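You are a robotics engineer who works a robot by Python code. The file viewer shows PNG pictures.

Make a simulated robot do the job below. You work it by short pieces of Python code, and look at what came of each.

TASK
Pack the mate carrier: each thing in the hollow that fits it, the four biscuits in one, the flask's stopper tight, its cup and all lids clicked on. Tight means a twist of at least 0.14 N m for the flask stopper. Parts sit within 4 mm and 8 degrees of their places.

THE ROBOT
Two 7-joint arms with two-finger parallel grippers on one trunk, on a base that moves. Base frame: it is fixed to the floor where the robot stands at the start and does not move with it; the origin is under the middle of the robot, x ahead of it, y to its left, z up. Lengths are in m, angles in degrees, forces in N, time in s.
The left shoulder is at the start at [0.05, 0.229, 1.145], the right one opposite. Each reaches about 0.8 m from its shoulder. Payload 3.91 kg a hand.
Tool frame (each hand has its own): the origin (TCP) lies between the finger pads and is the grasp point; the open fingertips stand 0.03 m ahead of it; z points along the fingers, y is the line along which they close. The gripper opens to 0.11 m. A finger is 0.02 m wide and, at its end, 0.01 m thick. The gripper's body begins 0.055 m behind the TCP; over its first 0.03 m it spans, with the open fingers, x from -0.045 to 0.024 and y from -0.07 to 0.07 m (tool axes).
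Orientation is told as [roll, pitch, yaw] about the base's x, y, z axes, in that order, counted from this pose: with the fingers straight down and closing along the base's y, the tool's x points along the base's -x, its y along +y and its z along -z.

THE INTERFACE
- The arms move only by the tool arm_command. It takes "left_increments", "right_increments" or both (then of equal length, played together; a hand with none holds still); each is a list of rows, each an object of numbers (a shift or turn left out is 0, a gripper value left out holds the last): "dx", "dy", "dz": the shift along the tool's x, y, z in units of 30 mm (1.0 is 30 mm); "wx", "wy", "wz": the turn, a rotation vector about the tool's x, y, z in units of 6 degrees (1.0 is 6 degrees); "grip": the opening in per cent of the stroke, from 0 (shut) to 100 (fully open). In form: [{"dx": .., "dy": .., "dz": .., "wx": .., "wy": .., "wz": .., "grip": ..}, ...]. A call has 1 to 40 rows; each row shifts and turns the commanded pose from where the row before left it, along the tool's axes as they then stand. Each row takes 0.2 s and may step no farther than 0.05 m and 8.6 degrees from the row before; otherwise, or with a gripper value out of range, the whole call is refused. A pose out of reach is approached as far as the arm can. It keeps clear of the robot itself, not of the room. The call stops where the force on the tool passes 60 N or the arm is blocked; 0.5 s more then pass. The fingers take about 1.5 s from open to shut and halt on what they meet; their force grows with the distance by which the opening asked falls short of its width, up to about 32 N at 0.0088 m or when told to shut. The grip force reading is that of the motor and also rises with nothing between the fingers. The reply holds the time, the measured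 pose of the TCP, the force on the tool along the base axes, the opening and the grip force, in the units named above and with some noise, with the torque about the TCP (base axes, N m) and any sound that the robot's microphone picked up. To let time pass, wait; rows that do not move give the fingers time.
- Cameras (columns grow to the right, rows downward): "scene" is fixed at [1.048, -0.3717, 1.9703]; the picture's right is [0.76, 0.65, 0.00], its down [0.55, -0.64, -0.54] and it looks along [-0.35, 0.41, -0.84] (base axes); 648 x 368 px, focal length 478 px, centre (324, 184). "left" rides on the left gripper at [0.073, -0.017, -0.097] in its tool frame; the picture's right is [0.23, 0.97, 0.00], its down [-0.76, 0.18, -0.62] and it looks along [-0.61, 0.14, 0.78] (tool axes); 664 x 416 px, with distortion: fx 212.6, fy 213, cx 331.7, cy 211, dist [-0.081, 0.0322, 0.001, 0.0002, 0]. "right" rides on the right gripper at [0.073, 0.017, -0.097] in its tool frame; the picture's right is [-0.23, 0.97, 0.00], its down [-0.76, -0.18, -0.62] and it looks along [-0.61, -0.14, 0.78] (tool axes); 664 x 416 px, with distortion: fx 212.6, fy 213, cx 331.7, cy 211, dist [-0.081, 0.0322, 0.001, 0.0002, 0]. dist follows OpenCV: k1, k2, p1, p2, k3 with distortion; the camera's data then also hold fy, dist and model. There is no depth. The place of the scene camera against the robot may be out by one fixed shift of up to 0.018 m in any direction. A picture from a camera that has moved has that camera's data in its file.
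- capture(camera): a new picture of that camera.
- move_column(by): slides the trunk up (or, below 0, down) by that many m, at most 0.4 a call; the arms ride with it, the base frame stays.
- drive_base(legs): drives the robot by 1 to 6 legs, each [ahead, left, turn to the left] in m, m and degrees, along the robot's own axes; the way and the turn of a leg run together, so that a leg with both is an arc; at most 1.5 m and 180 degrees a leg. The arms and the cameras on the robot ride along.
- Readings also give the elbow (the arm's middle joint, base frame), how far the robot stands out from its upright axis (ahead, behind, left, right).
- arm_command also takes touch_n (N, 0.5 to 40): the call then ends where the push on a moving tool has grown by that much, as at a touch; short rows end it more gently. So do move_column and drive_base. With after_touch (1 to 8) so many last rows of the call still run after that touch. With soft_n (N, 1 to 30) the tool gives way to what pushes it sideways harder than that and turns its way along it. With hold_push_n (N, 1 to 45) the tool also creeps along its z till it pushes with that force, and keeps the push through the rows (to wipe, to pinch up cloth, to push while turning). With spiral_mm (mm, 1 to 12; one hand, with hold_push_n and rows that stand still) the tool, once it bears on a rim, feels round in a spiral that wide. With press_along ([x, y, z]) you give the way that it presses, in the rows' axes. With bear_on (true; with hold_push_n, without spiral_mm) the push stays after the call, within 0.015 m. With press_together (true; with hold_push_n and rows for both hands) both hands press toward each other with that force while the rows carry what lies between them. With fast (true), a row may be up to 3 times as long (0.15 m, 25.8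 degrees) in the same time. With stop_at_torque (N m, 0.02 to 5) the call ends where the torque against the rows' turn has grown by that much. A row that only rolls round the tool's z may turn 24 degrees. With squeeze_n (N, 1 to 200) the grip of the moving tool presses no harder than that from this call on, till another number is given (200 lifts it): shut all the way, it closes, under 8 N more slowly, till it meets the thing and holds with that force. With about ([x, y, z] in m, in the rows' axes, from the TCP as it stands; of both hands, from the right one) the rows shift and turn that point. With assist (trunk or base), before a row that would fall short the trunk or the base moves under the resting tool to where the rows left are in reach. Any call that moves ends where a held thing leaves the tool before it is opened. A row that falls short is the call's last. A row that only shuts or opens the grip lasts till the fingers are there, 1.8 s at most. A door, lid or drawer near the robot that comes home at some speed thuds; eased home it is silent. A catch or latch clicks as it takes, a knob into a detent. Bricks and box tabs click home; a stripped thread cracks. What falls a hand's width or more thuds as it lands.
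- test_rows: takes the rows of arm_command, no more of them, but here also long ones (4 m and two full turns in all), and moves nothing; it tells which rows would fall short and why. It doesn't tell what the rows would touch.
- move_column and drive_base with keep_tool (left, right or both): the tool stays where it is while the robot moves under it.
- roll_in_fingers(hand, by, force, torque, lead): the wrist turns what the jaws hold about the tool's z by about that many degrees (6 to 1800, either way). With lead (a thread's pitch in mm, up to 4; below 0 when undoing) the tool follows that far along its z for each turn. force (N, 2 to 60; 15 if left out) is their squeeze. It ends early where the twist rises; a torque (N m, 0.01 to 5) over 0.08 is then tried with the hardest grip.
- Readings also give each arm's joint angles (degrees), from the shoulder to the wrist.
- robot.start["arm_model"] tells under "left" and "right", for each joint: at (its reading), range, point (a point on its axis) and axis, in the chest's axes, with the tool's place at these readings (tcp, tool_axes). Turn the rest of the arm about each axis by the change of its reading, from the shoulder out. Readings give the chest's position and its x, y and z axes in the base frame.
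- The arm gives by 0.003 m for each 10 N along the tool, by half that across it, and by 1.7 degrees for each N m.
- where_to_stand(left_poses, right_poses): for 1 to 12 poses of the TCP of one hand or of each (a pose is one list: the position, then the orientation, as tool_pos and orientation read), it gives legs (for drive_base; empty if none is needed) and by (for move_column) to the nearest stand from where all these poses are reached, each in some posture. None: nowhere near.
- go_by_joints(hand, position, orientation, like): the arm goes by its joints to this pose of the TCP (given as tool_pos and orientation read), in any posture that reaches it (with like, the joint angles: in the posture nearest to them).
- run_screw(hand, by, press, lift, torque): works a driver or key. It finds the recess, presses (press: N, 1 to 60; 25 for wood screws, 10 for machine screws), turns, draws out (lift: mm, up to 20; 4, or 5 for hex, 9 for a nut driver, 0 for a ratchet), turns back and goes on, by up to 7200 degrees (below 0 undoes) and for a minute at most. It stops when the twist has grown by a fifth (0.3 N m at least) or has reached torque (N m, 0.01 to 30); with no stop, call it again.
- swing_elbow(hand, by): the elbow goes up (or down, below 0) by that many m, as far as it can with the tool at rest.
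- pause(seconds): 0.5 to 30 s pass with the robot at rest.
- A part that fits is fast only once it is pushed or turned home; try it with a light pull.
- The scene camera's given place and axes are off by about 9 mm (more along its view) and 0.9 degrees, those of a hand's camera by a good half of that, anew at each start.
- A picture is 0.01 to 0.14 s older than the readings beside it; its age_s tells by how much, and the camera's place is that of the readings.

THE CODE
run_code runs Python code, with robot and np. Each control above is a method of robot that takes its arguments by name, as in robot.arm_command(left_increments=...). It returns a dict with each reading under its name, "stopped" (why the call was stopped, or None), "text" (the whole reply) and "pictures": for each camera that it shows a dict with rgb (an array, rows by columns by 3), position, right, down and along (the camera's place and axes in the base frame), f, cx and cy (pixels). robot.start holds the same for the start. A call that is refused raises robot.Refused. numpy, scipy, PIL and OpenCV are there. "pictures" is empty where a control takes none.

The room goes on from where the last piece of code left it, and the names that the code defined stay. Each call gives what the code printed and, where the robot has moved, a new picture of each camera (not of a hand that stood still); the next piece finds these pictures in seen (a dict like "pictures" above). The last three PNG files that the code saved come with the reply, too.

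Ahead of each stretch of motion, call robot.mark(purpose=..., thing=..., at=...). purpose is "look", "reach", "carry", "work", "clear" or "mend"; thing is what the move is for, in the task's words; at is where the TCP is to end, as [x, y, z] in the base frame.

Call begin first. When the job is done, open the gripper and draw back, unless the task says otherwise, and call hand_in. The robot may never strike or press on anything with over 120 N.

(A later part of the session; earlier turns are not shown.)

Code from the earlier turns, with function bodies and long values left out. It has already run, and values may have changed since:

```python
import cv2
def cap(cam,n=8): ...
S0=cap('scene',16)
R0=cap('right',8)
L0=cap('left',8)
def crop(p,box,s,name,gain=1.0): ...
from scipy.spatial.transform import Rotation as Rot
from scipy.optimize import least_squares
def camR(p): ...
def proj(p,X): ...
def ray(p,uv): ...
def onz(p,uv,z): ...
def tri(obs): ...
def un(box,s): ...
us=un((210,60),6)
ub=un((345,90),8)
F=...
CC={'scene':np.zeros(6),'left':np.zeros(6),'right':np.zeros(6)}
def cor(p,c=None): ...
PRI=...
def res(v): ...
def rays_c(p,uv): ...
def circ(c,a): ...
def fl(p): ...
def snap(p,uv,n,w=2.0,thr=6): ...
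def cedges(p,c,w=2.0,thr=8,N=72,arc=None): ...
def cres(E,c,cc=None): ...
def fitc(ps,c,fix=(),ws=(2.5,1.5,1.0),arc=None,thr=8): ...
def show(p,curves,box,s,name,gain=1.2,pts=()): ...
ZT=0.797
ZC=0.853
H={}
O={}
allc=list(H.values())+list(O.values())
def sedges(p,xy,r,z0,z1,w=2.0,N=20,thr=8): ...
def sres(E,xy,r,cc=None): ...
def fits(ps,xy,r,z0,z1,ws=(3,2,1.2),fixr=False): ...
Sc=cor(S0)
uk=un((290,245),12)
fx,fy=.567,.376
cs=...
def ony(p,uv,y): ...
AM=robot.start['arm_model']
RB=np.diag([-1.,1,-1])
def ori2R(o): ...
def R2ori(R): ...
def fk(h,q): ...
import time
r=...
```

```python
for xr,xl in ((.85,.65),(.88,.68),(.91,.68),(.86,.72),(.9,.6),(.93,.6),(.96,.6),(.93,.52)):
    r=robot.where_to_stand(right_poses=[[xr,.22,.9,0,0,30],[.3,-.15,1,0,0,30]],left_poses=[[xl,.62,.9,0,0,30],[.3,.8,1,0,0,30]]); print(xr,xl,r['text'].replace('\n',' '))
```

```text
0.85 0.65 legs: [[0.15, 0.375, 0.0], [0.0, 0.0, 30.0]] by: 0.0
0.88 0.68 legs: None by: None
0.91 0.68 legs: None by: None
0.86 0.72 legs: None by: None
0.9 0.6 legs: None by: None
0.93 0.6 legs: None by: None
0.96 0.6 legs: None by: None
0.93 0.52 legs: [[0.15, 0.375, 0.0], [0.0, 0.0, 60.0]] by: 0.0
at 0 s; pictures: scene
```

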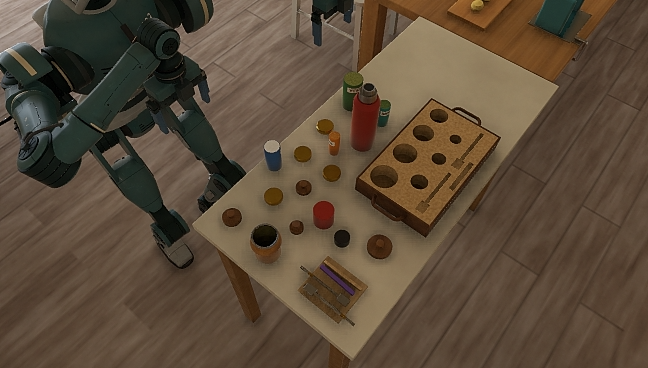

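```python
ST={'r':robot.start}; LOG=[]
def upd(r,v=True,h=None):
    if 'right_tool_pos' in r or 'left_tool_pos' in r:
        d=dict(ST['r']); d.update(r); ST['r']=d
    LOG.append(r)
    if v:
        if h is None: print(r['text'])
        else:
            o='left' if h=='right' else 'right'
            print(' | '.join(l.replace(h+'_','') for l in r['text'].split('\n') if not l.startswith((o+'_','trunk','robot x','stands','chest'))))
    return r
def pose(h): return np.array(ST['r'][h+'_tool_pos'],float),ori2R(ST['r'][h+'_orientation'])
def cap(cam,n=6):
    ps=[robot.capture(camera=cam)['pictures'][cam] for i in range(n)]
    q=dict(ps[-1]); q['fl']=np.mean([p['rgb'].astype(np.float32) for p in ps],0); q['rgb']=q['fl'].astype(np.uint8); q['cam']=cam
    for k in ('position','right','down','along'): q[k]=np.mean([p[k] for p in ps],0)
    q['sd']=np.std([p['position'] for p in ps],0)
    if cam!='scene': q['tcp']=pose(cam)
    return q
def arc_to(x,y,hd,frac=1.0):
    x0,y0,h0=ST['r']['robot x, y, heading']; th=np.radians(hd-h0); a=np.radians(h0)+th/2
    d=np.array([[np.cos(a),np.sin(a)],[-np.sin(a),np.cos(a)]])@[x-x0,y-y0]/np.sinc(th/2/np.pi)
    return [[float(d[0]*frac),float(d[1]*frac),float((hd-h0)*frac)]]
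print(cap('right')['sd'])
print([onz(Sc,u,0) for u in [(295,38),(357,78),(367,70)]])
robot.mark(purpose='reach',thing='straws',at=[0.435,0.59,1.205])
upd(robot.move_column(by=0.06))
upd(robot.drive_base(legs=arc_to(.16,.37,45,.55)))
R1=cap('right');L1=cap('left');S1=cap('scene')
```

```text
[0. 0. 0.]
[array([-0.5428,  1.236 , -0.    ]), array([-0.0589,  1.2254,  0.    ]), array([-0.0552,  1.312 ,  0.    ])]
clock: 1.3
left_tool_pos: [0.4058, 0.4119, 1.1878]
left_orientation: [0.1, 0.1, 0.0]
left_contact_force: [0.7, 0.0, 0.3]
left_torque: [-0.01, 0.03, 0.01]
left_opening: 0.1097
left_grip_force: 0.0
left_joint angles: [-14.6, 124.5, 19.7, 96.6, 123.3, -88.3, 16.5]
left_elbow: [0.1151, 0.4827, 1.3777]
right_tool_pos: [0.3512, -0.0378, 1.2049]
right_orientation: [0.1, 0.0, 0.0]
right_contact_force: [0.1, -0.9, -0.1]
right_torque: [0.0, 0.02, -0.05]
right_opening: 0.1103
right_grip_force: 0.0
right_joint angles: [104.2, 20.1, -69.7, 105.1, -69.4, 109.9, -88.9]
right_elbow: [0.3375, -0.3182, 1.2855]
trunk travel left (down, up): [-0.425, 0.078]
robot x, y, heading: [0.0013, -0.001, -0.2]
stands out: [0.452, 0.295, 0.55, 0.38]
chest position: [0.0007, -0.0012, 1.2072]
chest axes: [[1.0, 0.0, -0.0003], [0.0, 1.0, -0.0001], [0.0003, 0.0001, 1.0]]
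clock: 3.7
left_tool_pos: [0.3218, 0.7308, 1.1878]
left_orientation: [0.1, 0.0, 24.7]
left_contact_force: [-0.3, 0.2, 1.2]
left_torque: [-0.03, 0.02, -0.01]
left_opening: 0.1097
left_grip_force: 0.0
left_joint angles: [-14.4, 124.5, 19.7, 96.6, 123.3, -88.3, 16.6]
left_elbow: [0.0261, 0.6696, 1.3757]
right_tool_pos: [0.4581, 0.2994, 1.2039]
right_orientation: [0.0, -0.1, 24.7]
right_contact_force: [0.5, 0.8, -0.3]
right_torque: [-0.03, 0.01, -0.02]
right_opening: 0.1103
right_grip_force: 0.0
right_joint angles: [104.3, 20.0, -69.7, 105.0, -69.4, 109.9, -88.9]
right_elbow: [0.5626, 0.0396, 1.2858]
trunk travel left (down, up): [-0.426, 0.077]
robot x, y, heading: [0.1195, 0.191, 24.6]
stands out: [0.451, 0.295, 0.551, 0.379]
chest position: [0.1233, 0.1872, 1.2059]
chest axes: [[0.9086, 0.4177, -0.0002], [-0.4177, 0.9086, -0.0003], [0.0, 0.0004, 1.0]]
at 4 s; pictures: scene, right, left
```

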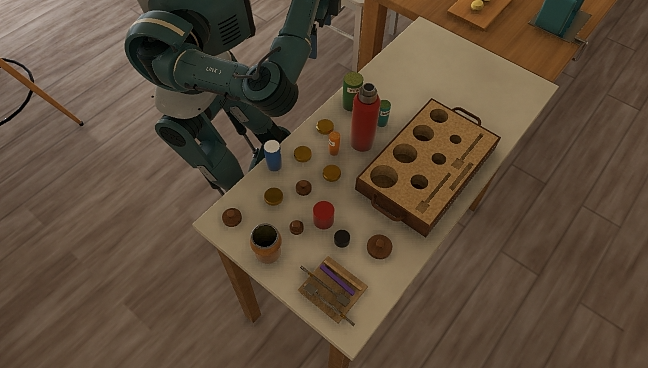

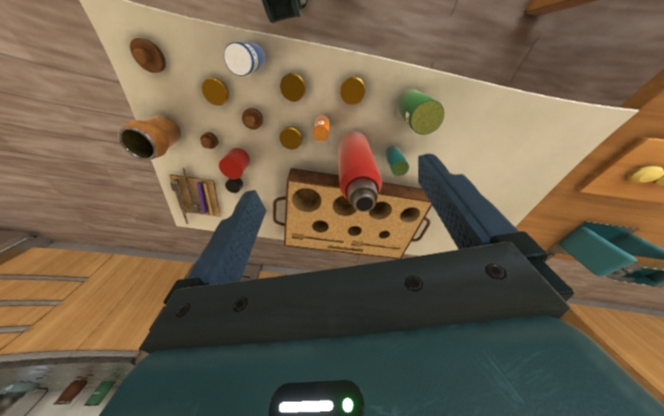

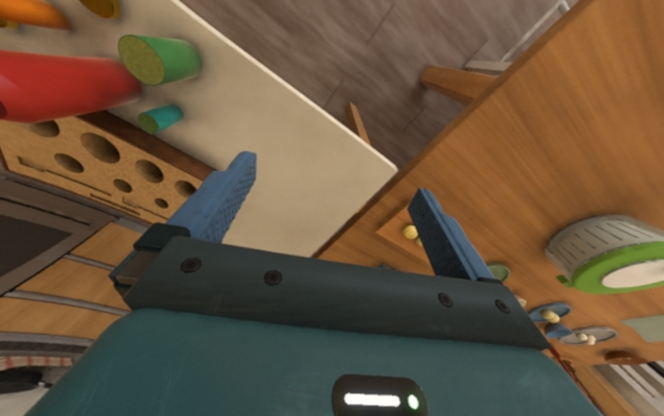

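```python
upd(robot.drive_base(legs=arc_to(.158,.37,45)))
R2=cap('right');L2=cap('left');S2=cap('scene')
for a in (S1,S2):
    print(cv2.phaseCorrelate(S0['fl'][90:250,350:510,0].copy(),a['fl'][90:250,350:510,0].copy(),cv2.createHanningWindow((160,160),cv2.CV_32F)))
show(R1,allc,(100,20,460,270),4,'a.png');show(R2,allc,(0,0,460,270),3.5,'b.png')
```

```text
clock: 5.8
left_tool_pos: [0.1573, 0.9446, 1.1882]
left_orientation: [0.0, -0.1, 45.1]
left_contact_force: [-0.1, 0.0, 0.2]
left_torque: [0.01, 0.01, 0.01]
left_opening: 0.1097
left_grip_force: 0.1
left_joint angles: [-14.4, 124.5, 19.7, 96.6, 123.3, -88.3, 16.6]
left_elbow: [-0.0995, 0.7854, 1.3757]
right_tool_pos: [0.436, 0.5877, 1.2053]
right_orientation: [-0.1, 0.0, 45.1]
right_contact_force: [0.1, -0.8, 0.5]
right_torque: [0.01, 0.02, -0.02]
right_opening: 0.1103
right_grip_force: 0.1
right_joint angles: [104.3, 20.0, -69.7, 105.0, -69.4, 109.9, -88.9]
right_elbow: [0.6227, 0.3802, 1.2852]
trunk travel left (down, up): [-0.426, 0.077]
robot x, y, heading: [0.16, 0.3655, 45.0]
stands out: [0.451, 0.295, 0.551, 0.379]
chest position: [0.1624, 0.3656, 1.2056]
chest axes: [[0.7062, 0.708, -0.0001], [-0.708, 0.7062, -0.0003], [-0.0002, 0.0003, 1.0]]
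((-0.010083826518595629, 0.018113403444814935), 0.984639594424516)
((-0.02509686574899206, 0.007143547780742665), 0.9842943489551544)
at 6 s; pictures: scene, right, left, a.png, b.png
```

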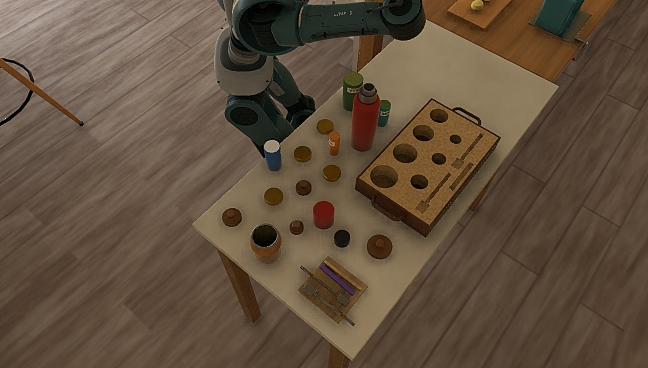

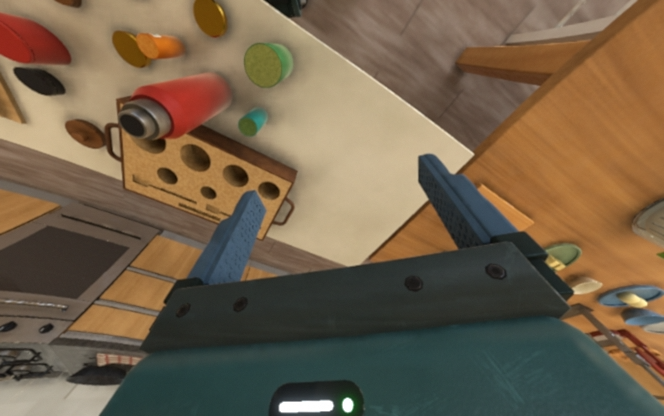

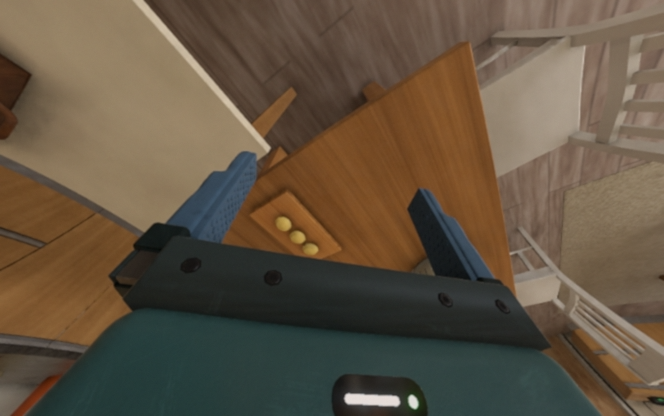

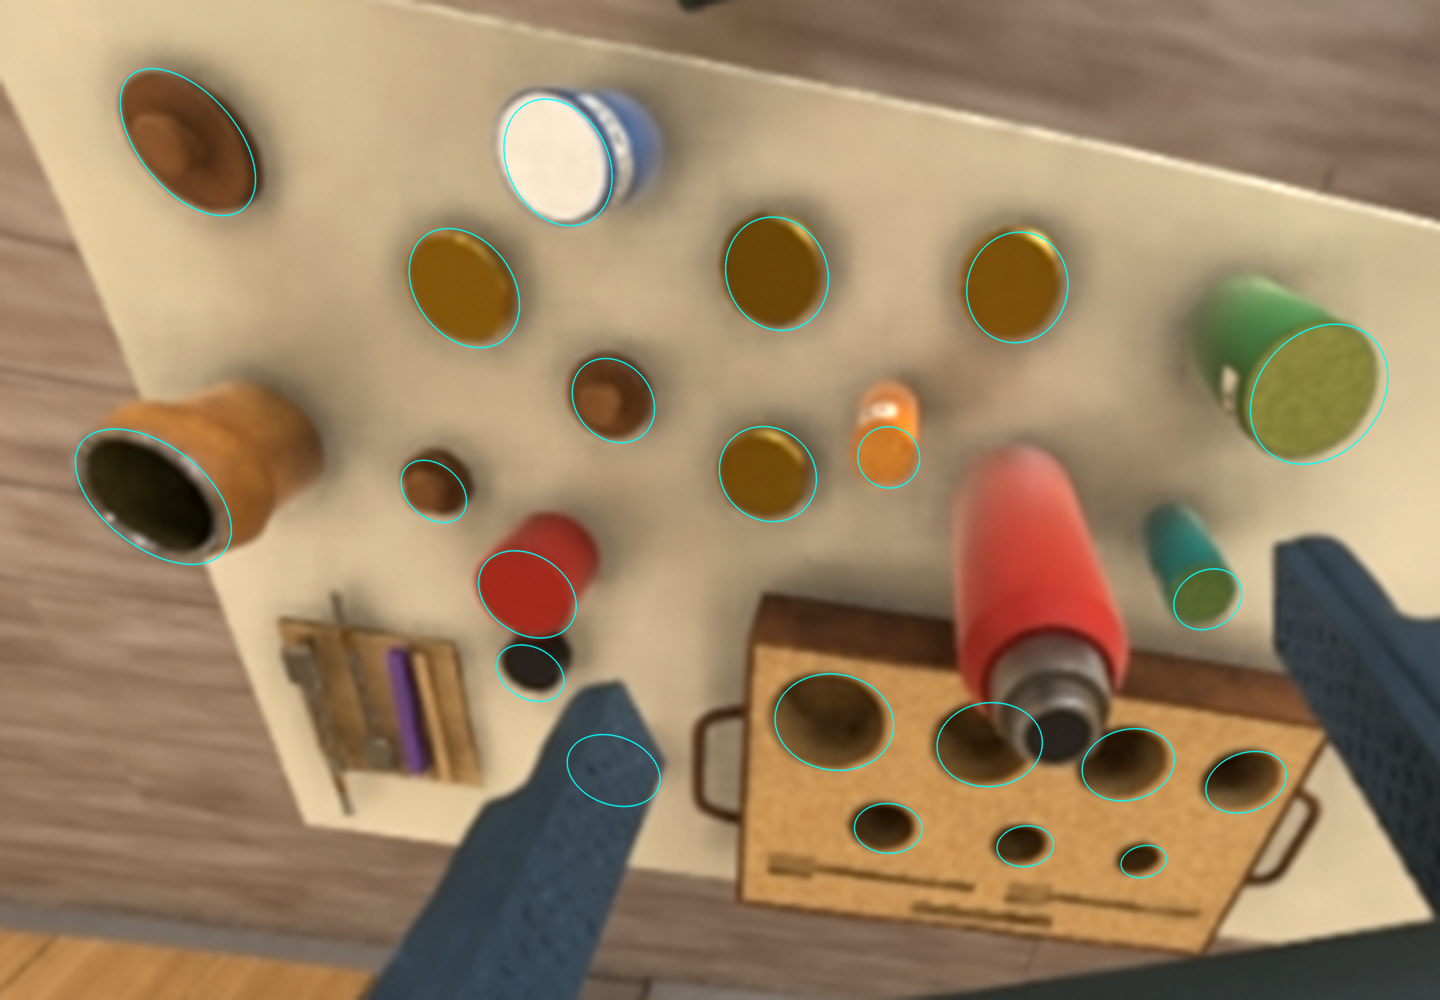

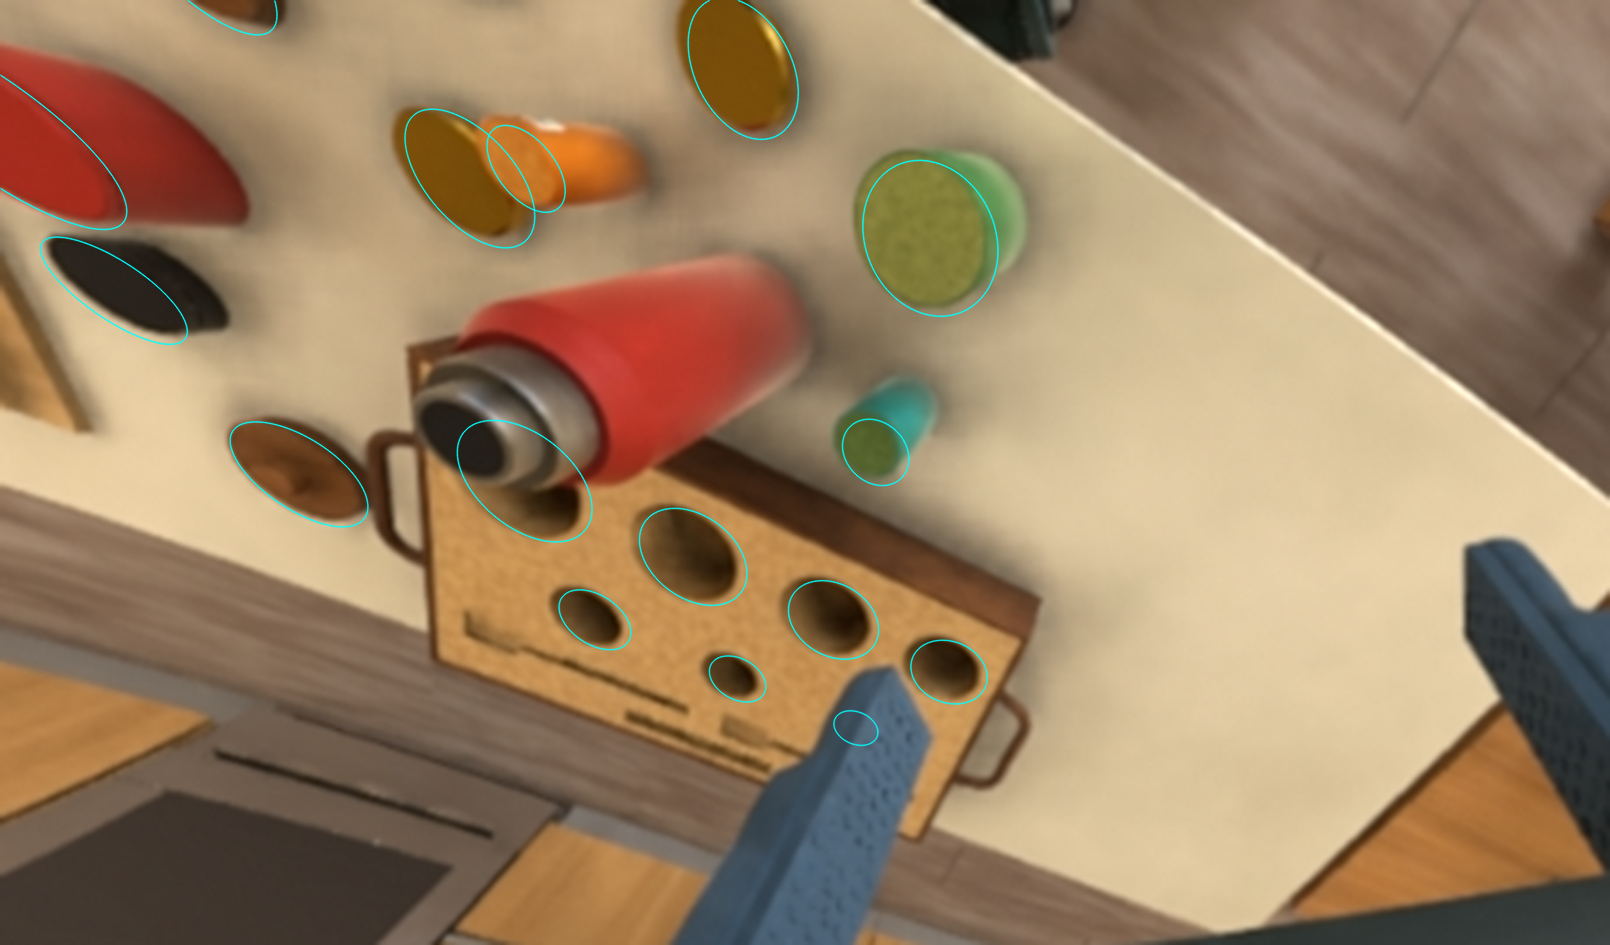

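```python
def Y(yaw,tilt=0): return ori2R([0,-tilt,yaw])
def mkrows(h,wps,grip=None,v=.04,w=7.5,blend=.04,start=None,gspan=(0,.8),ease=True):
    p0,R0_=start if start is not None else pose(h)
    Ps=[p0]+[np.array(a[0],float) for a in wps]; Rs=[R0_]
    for a in wps: Rs.append(Rs[-1] if a[1] is None else a[1])
    n=len(wps); dR=[Rot.from_matrix(Rs[i].T@Rs[i+1]).as_rotvec() for i in range(n)]
    Ln=[np.linalg.norm(Ps[i+1]-Ps[i])+1e-9 for i in range(n)]
    def at(u):
        i=min(int(u),n-1); f=u-i; P=Ps[i]+f*(Ps[i+1]-Ps[i]); R=Rs[i]@Rot.from_rotvec(f*dR[i]).as_matrix()
        j=int(round(u))
        if 0<j<n:
            b=min(blend,Ln[j-1]/2,Ln[j]/2); s=(u-j)*(Ln[j] if u>j else Ln[j-1])
            if abs(s)<b:
                t=(s+b)/(2*b); A=Ps[j]+(Ps[j-1]-Ps[j])*b/Ln[j-1]; B=Ps[j]+(Ps[j+1]-Ps[j])*b/Ln[j]
                P=(1-t)**2*A+2*t*(1-t)*Ps[j]+t*t*B
        return P,R
    U=np.linspace(0,n,n*100+1); D=[at(u)[0] for u in U]
    T=np.r_[0,np.cumsum([max(np.linalg.norm(D[k+1]-D[k])/v,np.degrees(np.linalg.norm(dR[k//100]))/100/w,1e-9) for k in range(len(U)-1)])]
    N=1
    while True:
        sp=np.array([min(1,.35*(k+1),.25*(N-k)) if ease else 1 for k in range(N)])
        if sp.sum()>=T[-1]-1e-6: break
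        N+=1
    ts=np.cumsum(sp)/sp.sum()*T[-1]; rows=[]; P,R=p0,R0_; g0=ST['r'][h+'_opening']/.11*100
    for k,t in enumerate(ts):
        P2,R2=at(np.interp(t,T,U)); d=R.T@(P2-P)/.03; ww=np.degrees(Rot.from_matrix(R.T@R2).as_rotvec())/6
        row=dict(zip(('dx','dy','dz','wx','wy','wz'),map(float,np.r_[d,ww])))
        if grip is not None and (k+1)/N>=gspan[0]: row['grip']=float(np.clip(grip/.11*100,0,100))
        rows.append(row); P,R=P2,R2
    return rows
def test(h,wps,**k):
    rows=mkrows(h,wps,**k); print(len(rows),robot.test_rows(**{h+'_increments':rows})['text'])
def go(h,wps,grip=None,v=.04,w=7.5,blend=.04,gspan=(0,1),ease=True,start=None,**kw):
    rows=mkrows(h,wps,grip,v,w,blend,gspan=gspan,ease=ease,start=start)
    r=upd(robot.arm_command(**{h+'_increments':rows},**kw),h=h)
    P,R=pose(h); Rt=[a[1] for a in wps if a[1] is not None]
    print('  rows',len(rows),'err mm',((P-wps[-1][0])*1000).round(1), 'deg',np.degrees(Rot.from_matrix(R@Rt[-1].T).as_rotvec()).round(2) if Rt else '')
    return r
W=[([.62,.30,1.16],Y(-60)),([.80,-.045,.95],Y(-178.5))]
test('right',W,w=8)
```

```text
31 every row is in reach
at 6 s; pictures: scene
```

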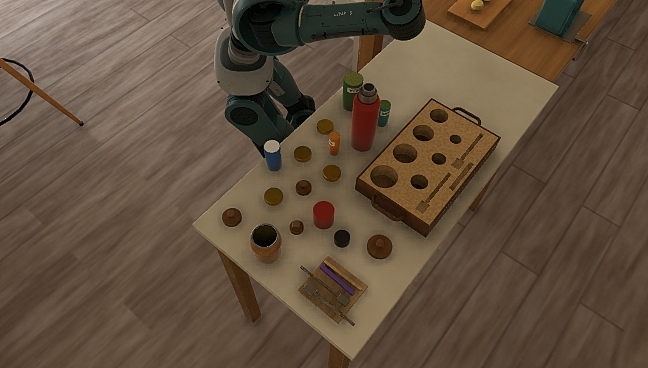

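```python
robot.mark(purpose='reach',thing='straw',at=[0.80,-0.045,0.83])
go('right',[([.58,.385,1.175],Y(-30)),([.68,.22,1.12],Y(-90))],w=8,grip=.05)
R3=cap('right');S3=cap('scene')
if ST['r']['right_elbow'][2]>1.15:
    go('right',[([.80,-.045,.93],Y(-178.5))],w=8,grip=.026)
    R4=cap('right');S4=cap('scene')
    show(R3,allc,(0,0,664,300),2.4,'a.png');show(R4,allc,(150,0,550,300),4,'b.png')
```

```text
clock: 10.3 | tool_pos: [0.6789, 0.2205, 1.1187] | orientation: [-0.2, 0.0, -89.8] | contact_force: [0.2, -0.6, 0.9] | torque: [0.0, 0.03, 0.0] | opening: 0.0503 | grip_force: 0.1 | joint angles: [109.6, 104.5, -84.8, 120.5, -81.3, 113.3, -27.4] | elbow: [0.5352, -0.0134, 1.188] | right joints allow a turn about the tool's z of: [200.0, -140.0]
  rows 20 err mm [-1.1  0.5 -1.3] deg [-0.   0.2  0.2]
clock: 13.6 | tool_pos: [0.7981, -0.0465, 0.9281] | orientation: [0.0, 0.1, -178.7] | contact_force: [0.4, 0.7, -0.7] | torque: [0.0, 0.0, -0.01] | opening: 0.0264 | grip_force: 0.1 | joint angles: [90.4, 109.7, -107.6, 66.7, -83.2, 74.1, -0.2] | elbow: [0.5076, -0.0327, 1.1999] | right joints allow a turn about the tool's z of: [170.0, -170.0]
  rows 14 err mm [-1.9 -1.5 -1.9] deg [ 0.  -0.1 -0.2]
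at 14 s; pictures: scene, right, a.png, b.png
```

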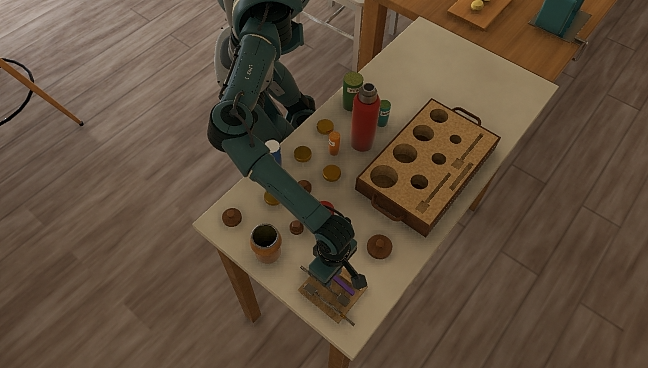

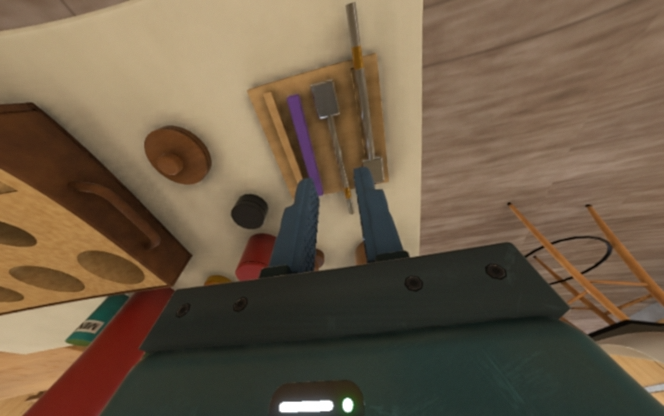

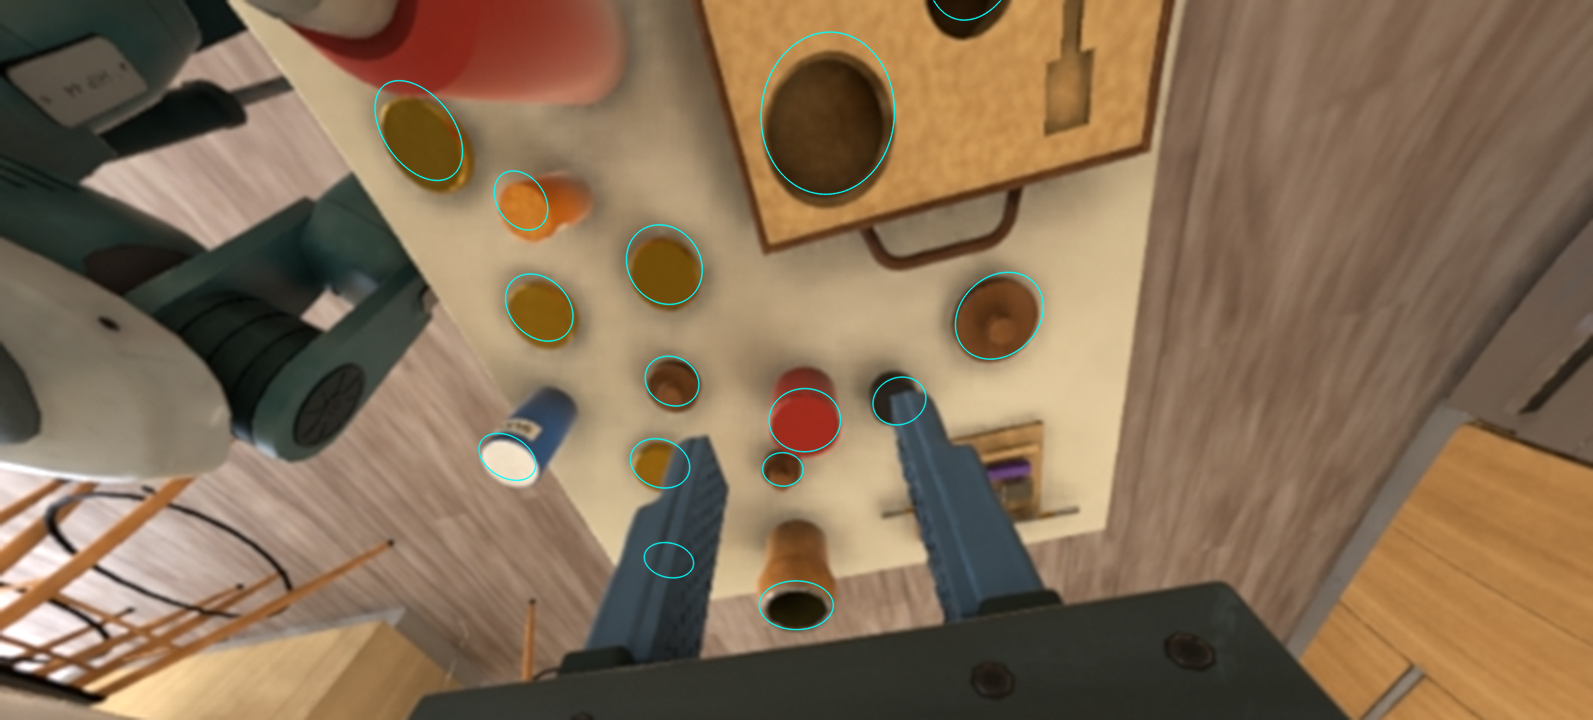

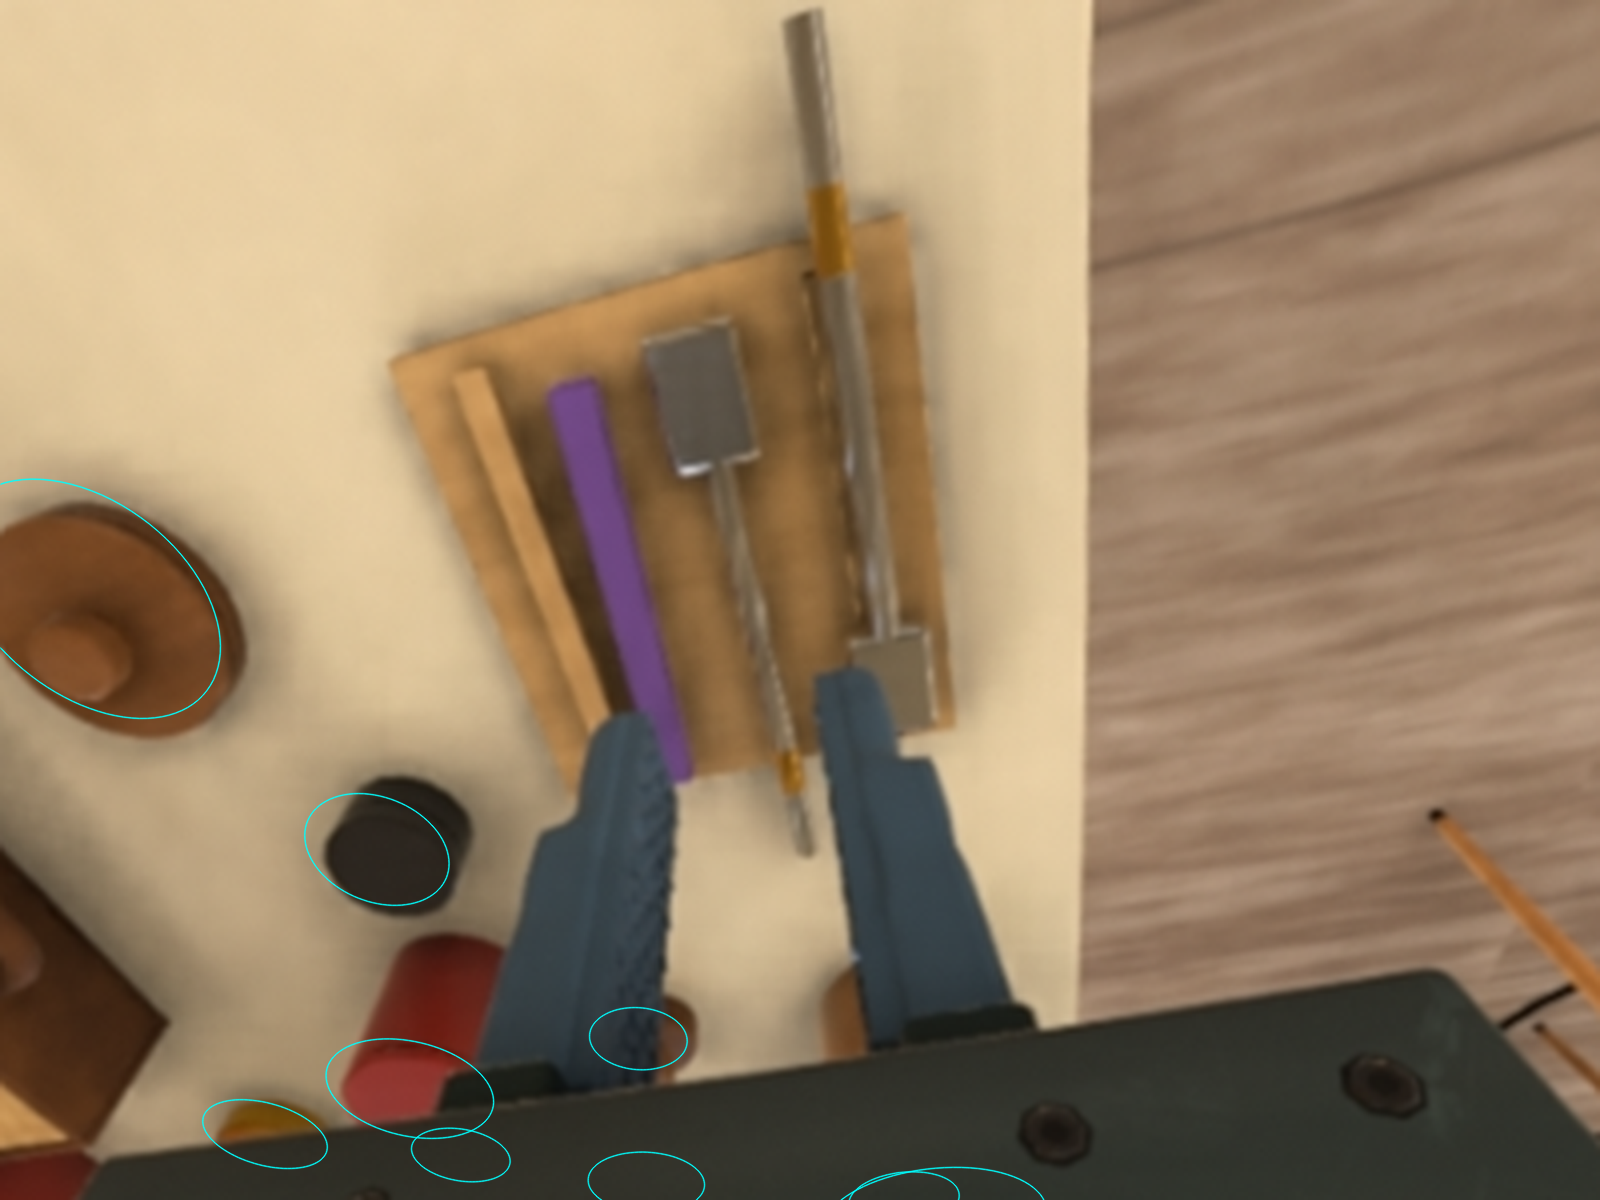

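```python
u1=un((100,20),4);u2=un((0,0),3.5);u3=un((0,0),2.4);u4=un((150,0),4)
def add(k,p,uv): F.setdefault(k,[]).append((p,uv))
F.pop('flask'); F.pop('gourd')
for k,uv in {'B1':(1013,285),'B2':(774,273),'B4':(460,286),'sugar':(553,158),'yerba':(1313,392),'mint':(1203,597),'peel':(884,456),'cup':(523,594),'h1':(830,720),'h3':(1125,763),'h4':(1241,780),'h6':(1021,845),'h7':(1140,859),'lidknob':(163,146),'c2':(1204,953),'flask':(1058,737)}.items(): add(k,R1,u1(*uv))
for k,uv in {'yerba':(922,230),'mint':(869,445),'peel':(518,160),'h2':(686,550),'h3':(826,613),'h4':(942,665),'h6':(731,673),'flask':(462,438)}.items(): add(k,R2,u2(*uv))
for k,uv in {'B1':(422,140),'B2':(543,313),'sugar':(508,462),'peel':(524,210),'cup':(806,424),'h1':(829,128)}.items(): add(k,R3,u3(*uv))
add('flask',S0,us(952,160))
F['r1']=[(S0,uk(938,497)),(R4,u4(388,362)),(R3,u3(1042,422)),(R1,u1(481,786))]
F['r2']=[(S0,uk(580,945)),(R4,u4(905,213))]
F['r3']=[(S0,uk(88,540)),(R4,u4(955,727)),(R1,u1(277,619))]
F['c0']=[(S0,ub(92,708)),(R3,u3(763,254))]
F['s1']=[(S0,ub(562,950)),(R3,u3(1044,136))]
F['s2']=[(S0,ub(617,990)),(R3,u3(1090,124))]
F['lyk']=[(S0,us(1019,1096)),(R4,u4(70,662)),(R3,u3(1001,331))]
F['e1']=[(S0,uk(128,258)),(R4,u4(807,856)),(R3,u3(882,515))]
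F['e2']=[(S0,uk(773,965)),(R4,u4(802,15)),(R3,u3(1078,510))]
F['p1']=[(S0,uk(770,583)),(R4,u4(573,385))]
F['w1']=[(S0,uk(860,530)),(R4,u4(470,372))]
F['hd1']=[(S0,uk(640,660)),(R4,u4(702,398))]
F['hd2']=[(S0,uk(337,537)),(R4,u4(850,642))]
names=list(F); X0=np.array([tri([(cor(p),uv) for p,uv in F[k]])[0] for k in names])
V=[S0,L0,R0,R1,R2,R3,R4]; VP=np.array([.001]*3+[.0015]*3)
def res(v):
    C=dict(zip(CC,v[:18].reshape(3,6))); Dv=v[18:18+6*len(V)].reshape(-1,6); X=v[18+6*len(V):].reshape(-1,3); r=[]
    for p,d in zip(V,Dv):
        q=cor(p,C[p['cam']]+d); o=[(i,uv) for i,k in enumerate(names) for pp,uv in F[k] if pp is p]
        r.append(((proj(q,X[[i for i,_ in o]])-np.array([u for _,u in o]))/0.35).ravel()); r.append(d/VP)
    for c in C: r.append(C[c]/PRI[c])
    D=dict(zip(names,X))
    for g in (['B1','B2','B4'],['h1','h2','h3','h4','h6','h7','s1','s2'],['r1','r2','r3']):
        z=np.array([D[k][2] for k in g]); r.append((z-z.mean())/0.0004)
    return np.concatenate(r)
s=least_squares(res,np.r_[np.concatenate(list(CC.values())),np.zeros(6*len(V)),X0.ravel()],loss='soft_l1',f_scale=2,x_scale=.001)
cov=np.linalg.inv(s.jac.T@s.jac); sd=np.sqrt(np.diag(cov))
for i,(c,v) in enumerate(zip(list(CC),s.x[:18].reshape(3,6))): CC[c]=v; print(c,v[:3]*1000,np.degrees(v[3:]),sd[6*i:6*i+6]*1000)
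print(s.x[18:18+6*len(V)].reshape(-1,6)*1000)
for k,x in zip(names,s.x[18+6*len(V):].reshape(-1,3)): print(k,x,*tri([(cor(p),uv) for p,uv in F[k]]))
crop(R4,(240,40,400,200),9,'a.png',1.3)
```

```text
scene [-5.4225 20.3482 17.7876] [-0.0788  0.5138 -0.2292] [4.2292 5.1924 3.6502 3.952  3.5169 2.6199]
left [-2.6552  1.1794 -0.8304] [ 0.1908 -0.1311 -0.0957] [1.6478 2.0241 2.3397 3.4459 3.1125 2.5912]
right [-0.7699 -1.1277 -1.296 ] [-0.2472 -0.2754 -0.0224] [0.8457 1.8307 2.2381 2.6231 1.7764 1.8277]
[[-0.0367  0.1079  0.0608 -0.0215  0.1314 -0.0617]
 [-0.2723  0.1289 -0.0516  0.201  -0.1406 -0.1035]
 [ 0.3817 -0.0322  0.3357  0.4874 -0.2026  1.5227]
 [-0.0776  0.1874 -0.536   0.498  -0.3193 -0.4275]
 [ 0.0927  0.3097 -0.2905 -0.6806 -0.4293  0.091 ]
 [-0.5109 -0.0936  0.193  -1.2455  0.1274 -0.2106]
 [ 0.0202 -0.5055  0.2032  0.5995  0.5474 -0.8749]]
B1 [0.4474 0.3393 0.8127] [0.4472 0.3393 0.8129] [[0.5, -0.0], [0.5, -0.5], [-0.1, -0.3], [-0.1, 0.2], [0.4, 0.8]]
B2 [0.4653 0.2171 0.8122] [0.4653 0.2173 0.8109] [[0.2, 0.3], [-0.0, 0.1], [-0.2, -0.1], [-0.6, -0.0]]
B4 [0.5013 0.0556 0.8125] [0.5013 0.0557 0.8124] [[0.0, 0.0], [0.1, -0.0], [-0.1, -0.5], [-0.1, 0.4]]
sugar [0.4255 0.1363 0.8934] [0.4256 0.1365 0.8928] [[0.0, 0.1], [0.1, -0.1], [0.2, 0.4], [-0.2, -0.2], [-0.2, -0.0]]
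yerba [0.446  0.467  0.9153] [0.4461 0.4673 0.915 ] [[-0.1, -0.0], [-0.2, -0.0], [0.1, -0.2], [0.1, 0.6]]
mint [0.5638 0.4725 0.8841] [0.5637 0.4726 0.8838] [[-0.0, 0.1], [-0.3, 0.4], [-0.3, 0.1], [0.4, -0.4], [0.1, 0.1]]
peel [0.5246 0.288  0.8784] [0.5245 0.2883 0.878 ] [[0.0, 0.1], [-0.0, 0.7], [0.0, -0.7], [0.1, 0.1], [-0.3, -0.3]]
cup [0.6525 0.0939 0.8548] [0.6525 0.094  0.8547] [[0.4, 0.1], [-0.3, 0.3], [-0.3, 0.1], [0.6, -0.3], [-0.5, 0.3]]
corner [ 0.3918 -0.1468  0.7995] [ 0.3919 -0.147   0.8002] [[-0.3, 0.1], [0.4, 0.1]]
h1 [0.7082 0.2825 0.8576] [0.7082 0.2823 0.8571] [[0.3, -0.0], [0.5, -0.2], [-0.2, 0.3], [-0.6, 1.0]]
h3 [0.7026 0.4792 0.8578] [0.7024 0.4794 0.8577] [[0.0, -0.2], [-0.1, -0.2], [-0.3, -0.2], [0.1, 0.4]]
h4 [0.7005 0.5638 0.8577] [0.7004 0.564  0.8573] [[-0.0, -0.0], [-0.2, -0.1], [0.1, -0.2], [0.0, 0.3]]
c [0.6442 0.6073 0.8592] [0.6441 0.6076 0.8593] [[-0.1, 0.1], [0.1, 0.1]]
lidknob [ 0.4618 -0.0648  0.831 ] [ 0.4614 -0.0649  0.8316] [[0.2, 0.4], [0.7, -0.4], [-1.4, -0.6]]
h2 [0.7047 0.3838 0.8576] [0.7045 0.3841 0.8568] [[-0.1, -0.0], [-0.1, -0.0], [0.1, 0.2]]
h7 [0.7859 0.5208 0.8577] [0.7857 0.5213 0.8575] [[0.1, -0.1], [0.1, 0.1], [-0.1, -0.2]]
h6 [0.7884 0.4314 0.8579] [0.788  0.4314 0.8581] [[0.3, -0.2], [-0.2, 0.1], [-0.0, -0.4], [-0.1, 0.1]]
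c2 [0.882  0.6148 0.8559] [0.8818 0.615  0.8556] [[-0.1, 0.1], [-0.3, 0.1], [0.2, 0.1]]
flask [0.5659 0.3704 1.0376] [0.5655 0.3705 1.0375] [[0.0, -0.0], [-0.2, -0.2], [0.1, -0.0]]
r1 [0.8592 0.0226 0.8067] [0.8594 0.0229 0.8067] [[0.0, -0.2], [-0.2, -0.6], [-0.0, 0.0], [-0.1, -0.1]]
r2 [ 0.8626 -0.097   0.8067] [ 0.8623 -0.0972  0.8045] [[-0.1, -0.1], [-0.2, -0.4]]
r3 [ 0.7332 -0.1003  0.8068] [ 0.7329 -0.0998  0.8071] [[0.1, -0.0], [-0.4, -0.2], [-0.3, -0.1]]
c0 [0.654  0.2256 0.8585] [0.6547 0.226  0.8584] [[-0.2, -0.1], [0.3, -0.2]]
s1 [0.8299 0.2525 0.8578] [0.8305 0.253  0.8584] [[-0.1, 0.0], [0.2, -0.2]]
s2 [0.8548 0.2529 0.8579] [0.854  0.2525 0.8602] [[0.5, -0.1], [-0.8, 0.9]]
lyk [0.8151 0.1271 0.8292] [0.8145 0.1273 0.8294] [[0.3, 0.1], [0.6, 0.7], [0.0, -0.0]]
e1 [ 0.6997 -0.0501  0.8143] [ 0.6999 -0.0498  0.814 ] [[0.4, -0.1], [-0.3, -1.0], [-0.6, 0.6]]
e2 [ 0.896  -0.0793  0.8214] [ 0.8962 -0.0794  0.8213] [[-0.1, -0.1], [0.1, -1.1], [-0.1, -0.0]]
p1 [ 0.8477 -0.0221  0.8277] [ 0.8477 -0.0215  0.8266] [[-0.3, -0.1], [-0.5, -0.8]]
w1 [ 0.8544 -0.0001  0.8227] [0.8539 0.0014 0.8196] [[-0.2, 0.1], [-0.5, -0.1]]
hd1 [ 0.8371 -0.0474  0.815 ] [ 0.8365 -0.0472  0.8143] [[0.0, 0.0], [0.0, 0.1]]
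hd2 [ 0.7767 -0.0719  0.8278] [ 0.7763 -0.0718  0.8283] [[0.0, 0.0], [-0.0, 0.0]]
at 14 s; pictures: a.png
```

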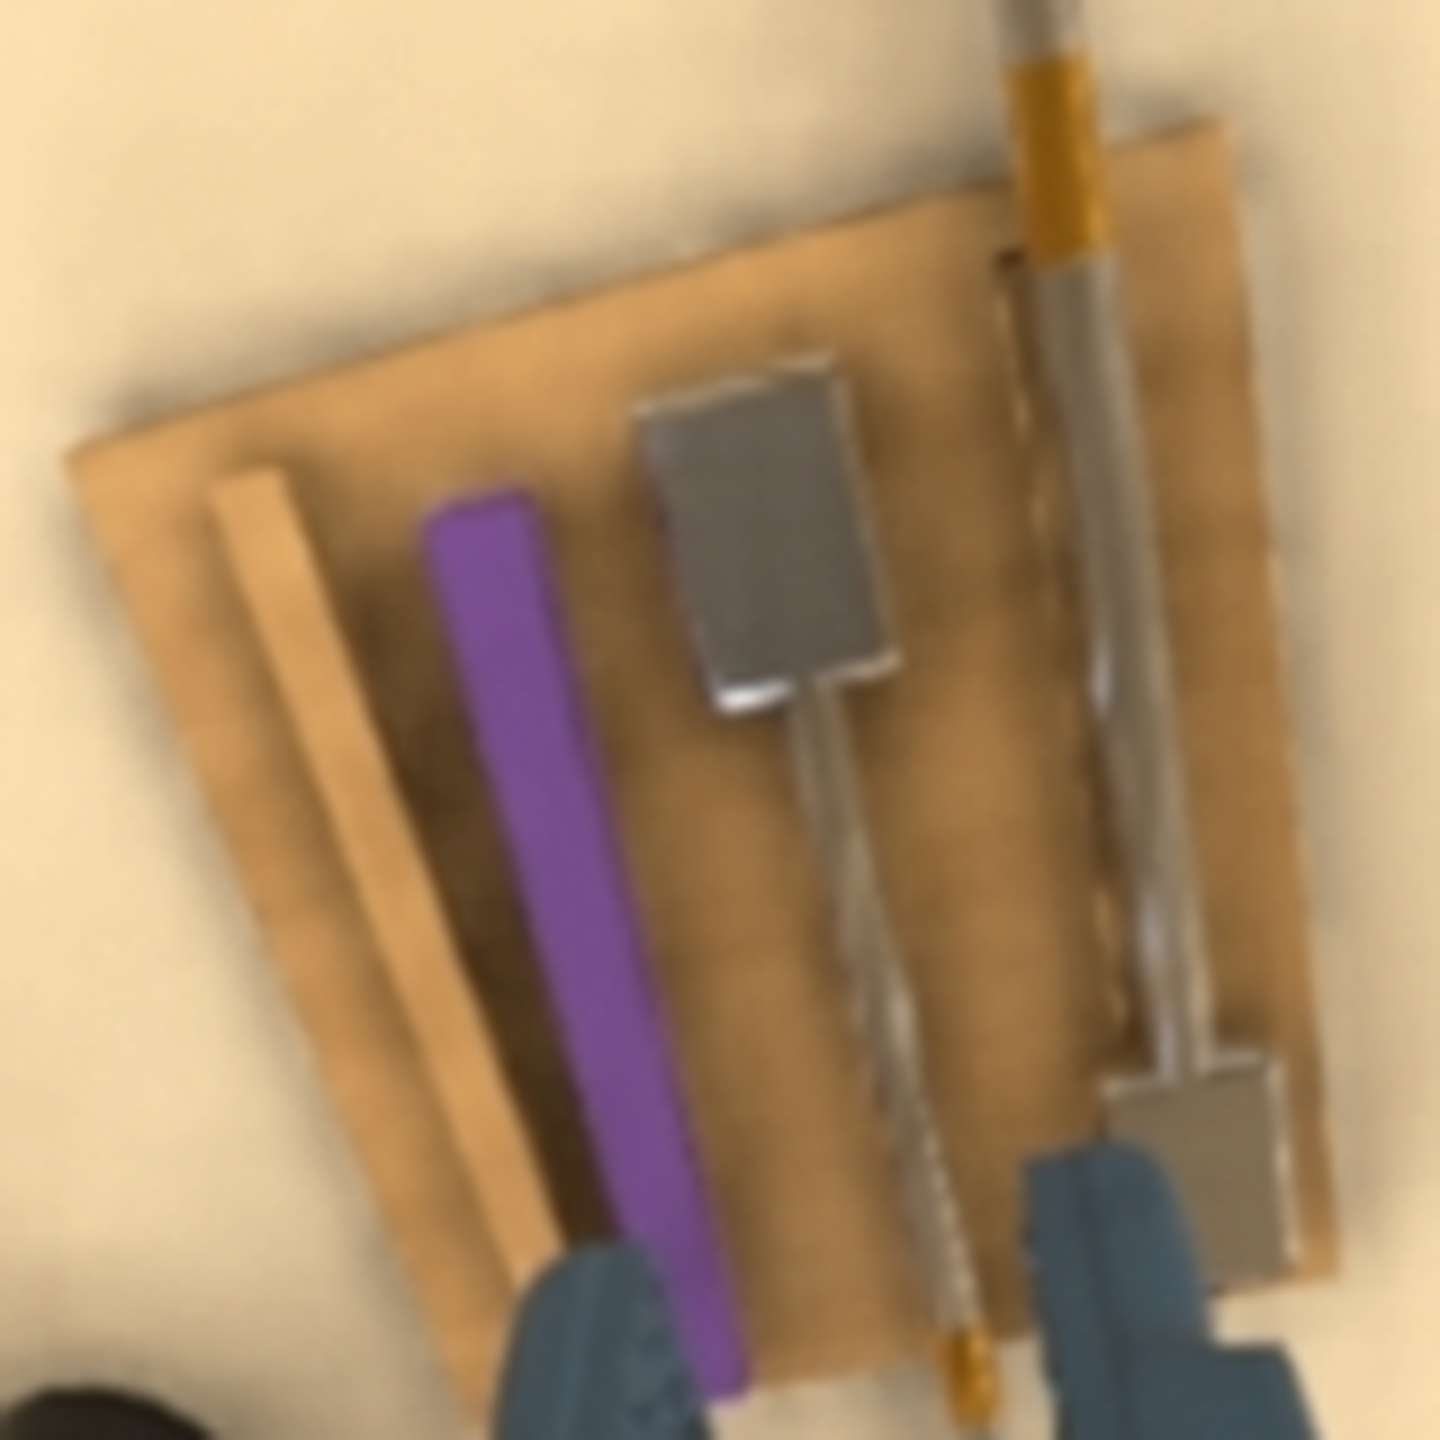

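```python
R0['tcp']=(np.array(robot.start['right_tool_pos']),ori2R(robot.start['right_orientation'])); L0['tcp']=(np.array(robot.start['left_tool_pos']),ori2R(robot.start['left_orientation']))
for p,o in zip((R0,R1,R2,R3,R4,L0,L1,L2),(.11,.11,.11,.05,.026,.11,.11,.11)):
    p['op']=o; P,R=p['tcp']; print(p['cam'],R.T@(p['position']-P),np.degrees(Rot.from_matrix(R.T@camR(p).T).as_rotvec()))
print(ST['r']['right_tool_pos'],ST['r']['right_orientation'],ST['r']['chest position'])
print(ST['r']['pictures'].keys(), [ (k,v['position']) for k,v in seen.items()], R4['position'])
```

```text
right [ 0.0736  0.0169 -0.0966] [-27.4144 -34.4733  98.8206]
right [ 0.0737  0.0175 -0.0965] [-27.3285 -34.3966  98.8909]
right [ 0.0745  0.0174 -0.097 ] [-27.6081 -34.3809  98.8911]
right [ 0.0715  0.0168 -0.0951] [-27.3606 -34.5525  98.8333]
right [ 0.0731  0.0173 -0.0971] [-27.4705 -34.4551  98.766 ]
left [ 0.0742 -0.0164 -0.097 ] [-32.4894 -25.9229  73.6786]
left [ 0.0731 -0.0167 -0.099 ] [-32.3504 -25.7935  73.7911]
left [ 0.0748 -0.0195 -0.0983] [-32.4455 -25.7292  73.7445]
[0.7981, -0.0465, 0.9281] [0.0, 0.1, -178.7] [0.1622, 0.3675, 1.2056]
dict_keys([]) [('scene', array([ 1.048 , -0.3717,  1.9703])), ('right', array([ 0.8714, -0.0621,  1.0253])), ('left', array([0.1184, 0.8778, 1.2865]))] [ 0.8714 -0.0621  1.0253]
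at 14 s; pictures: none, as the robot has not moved
```

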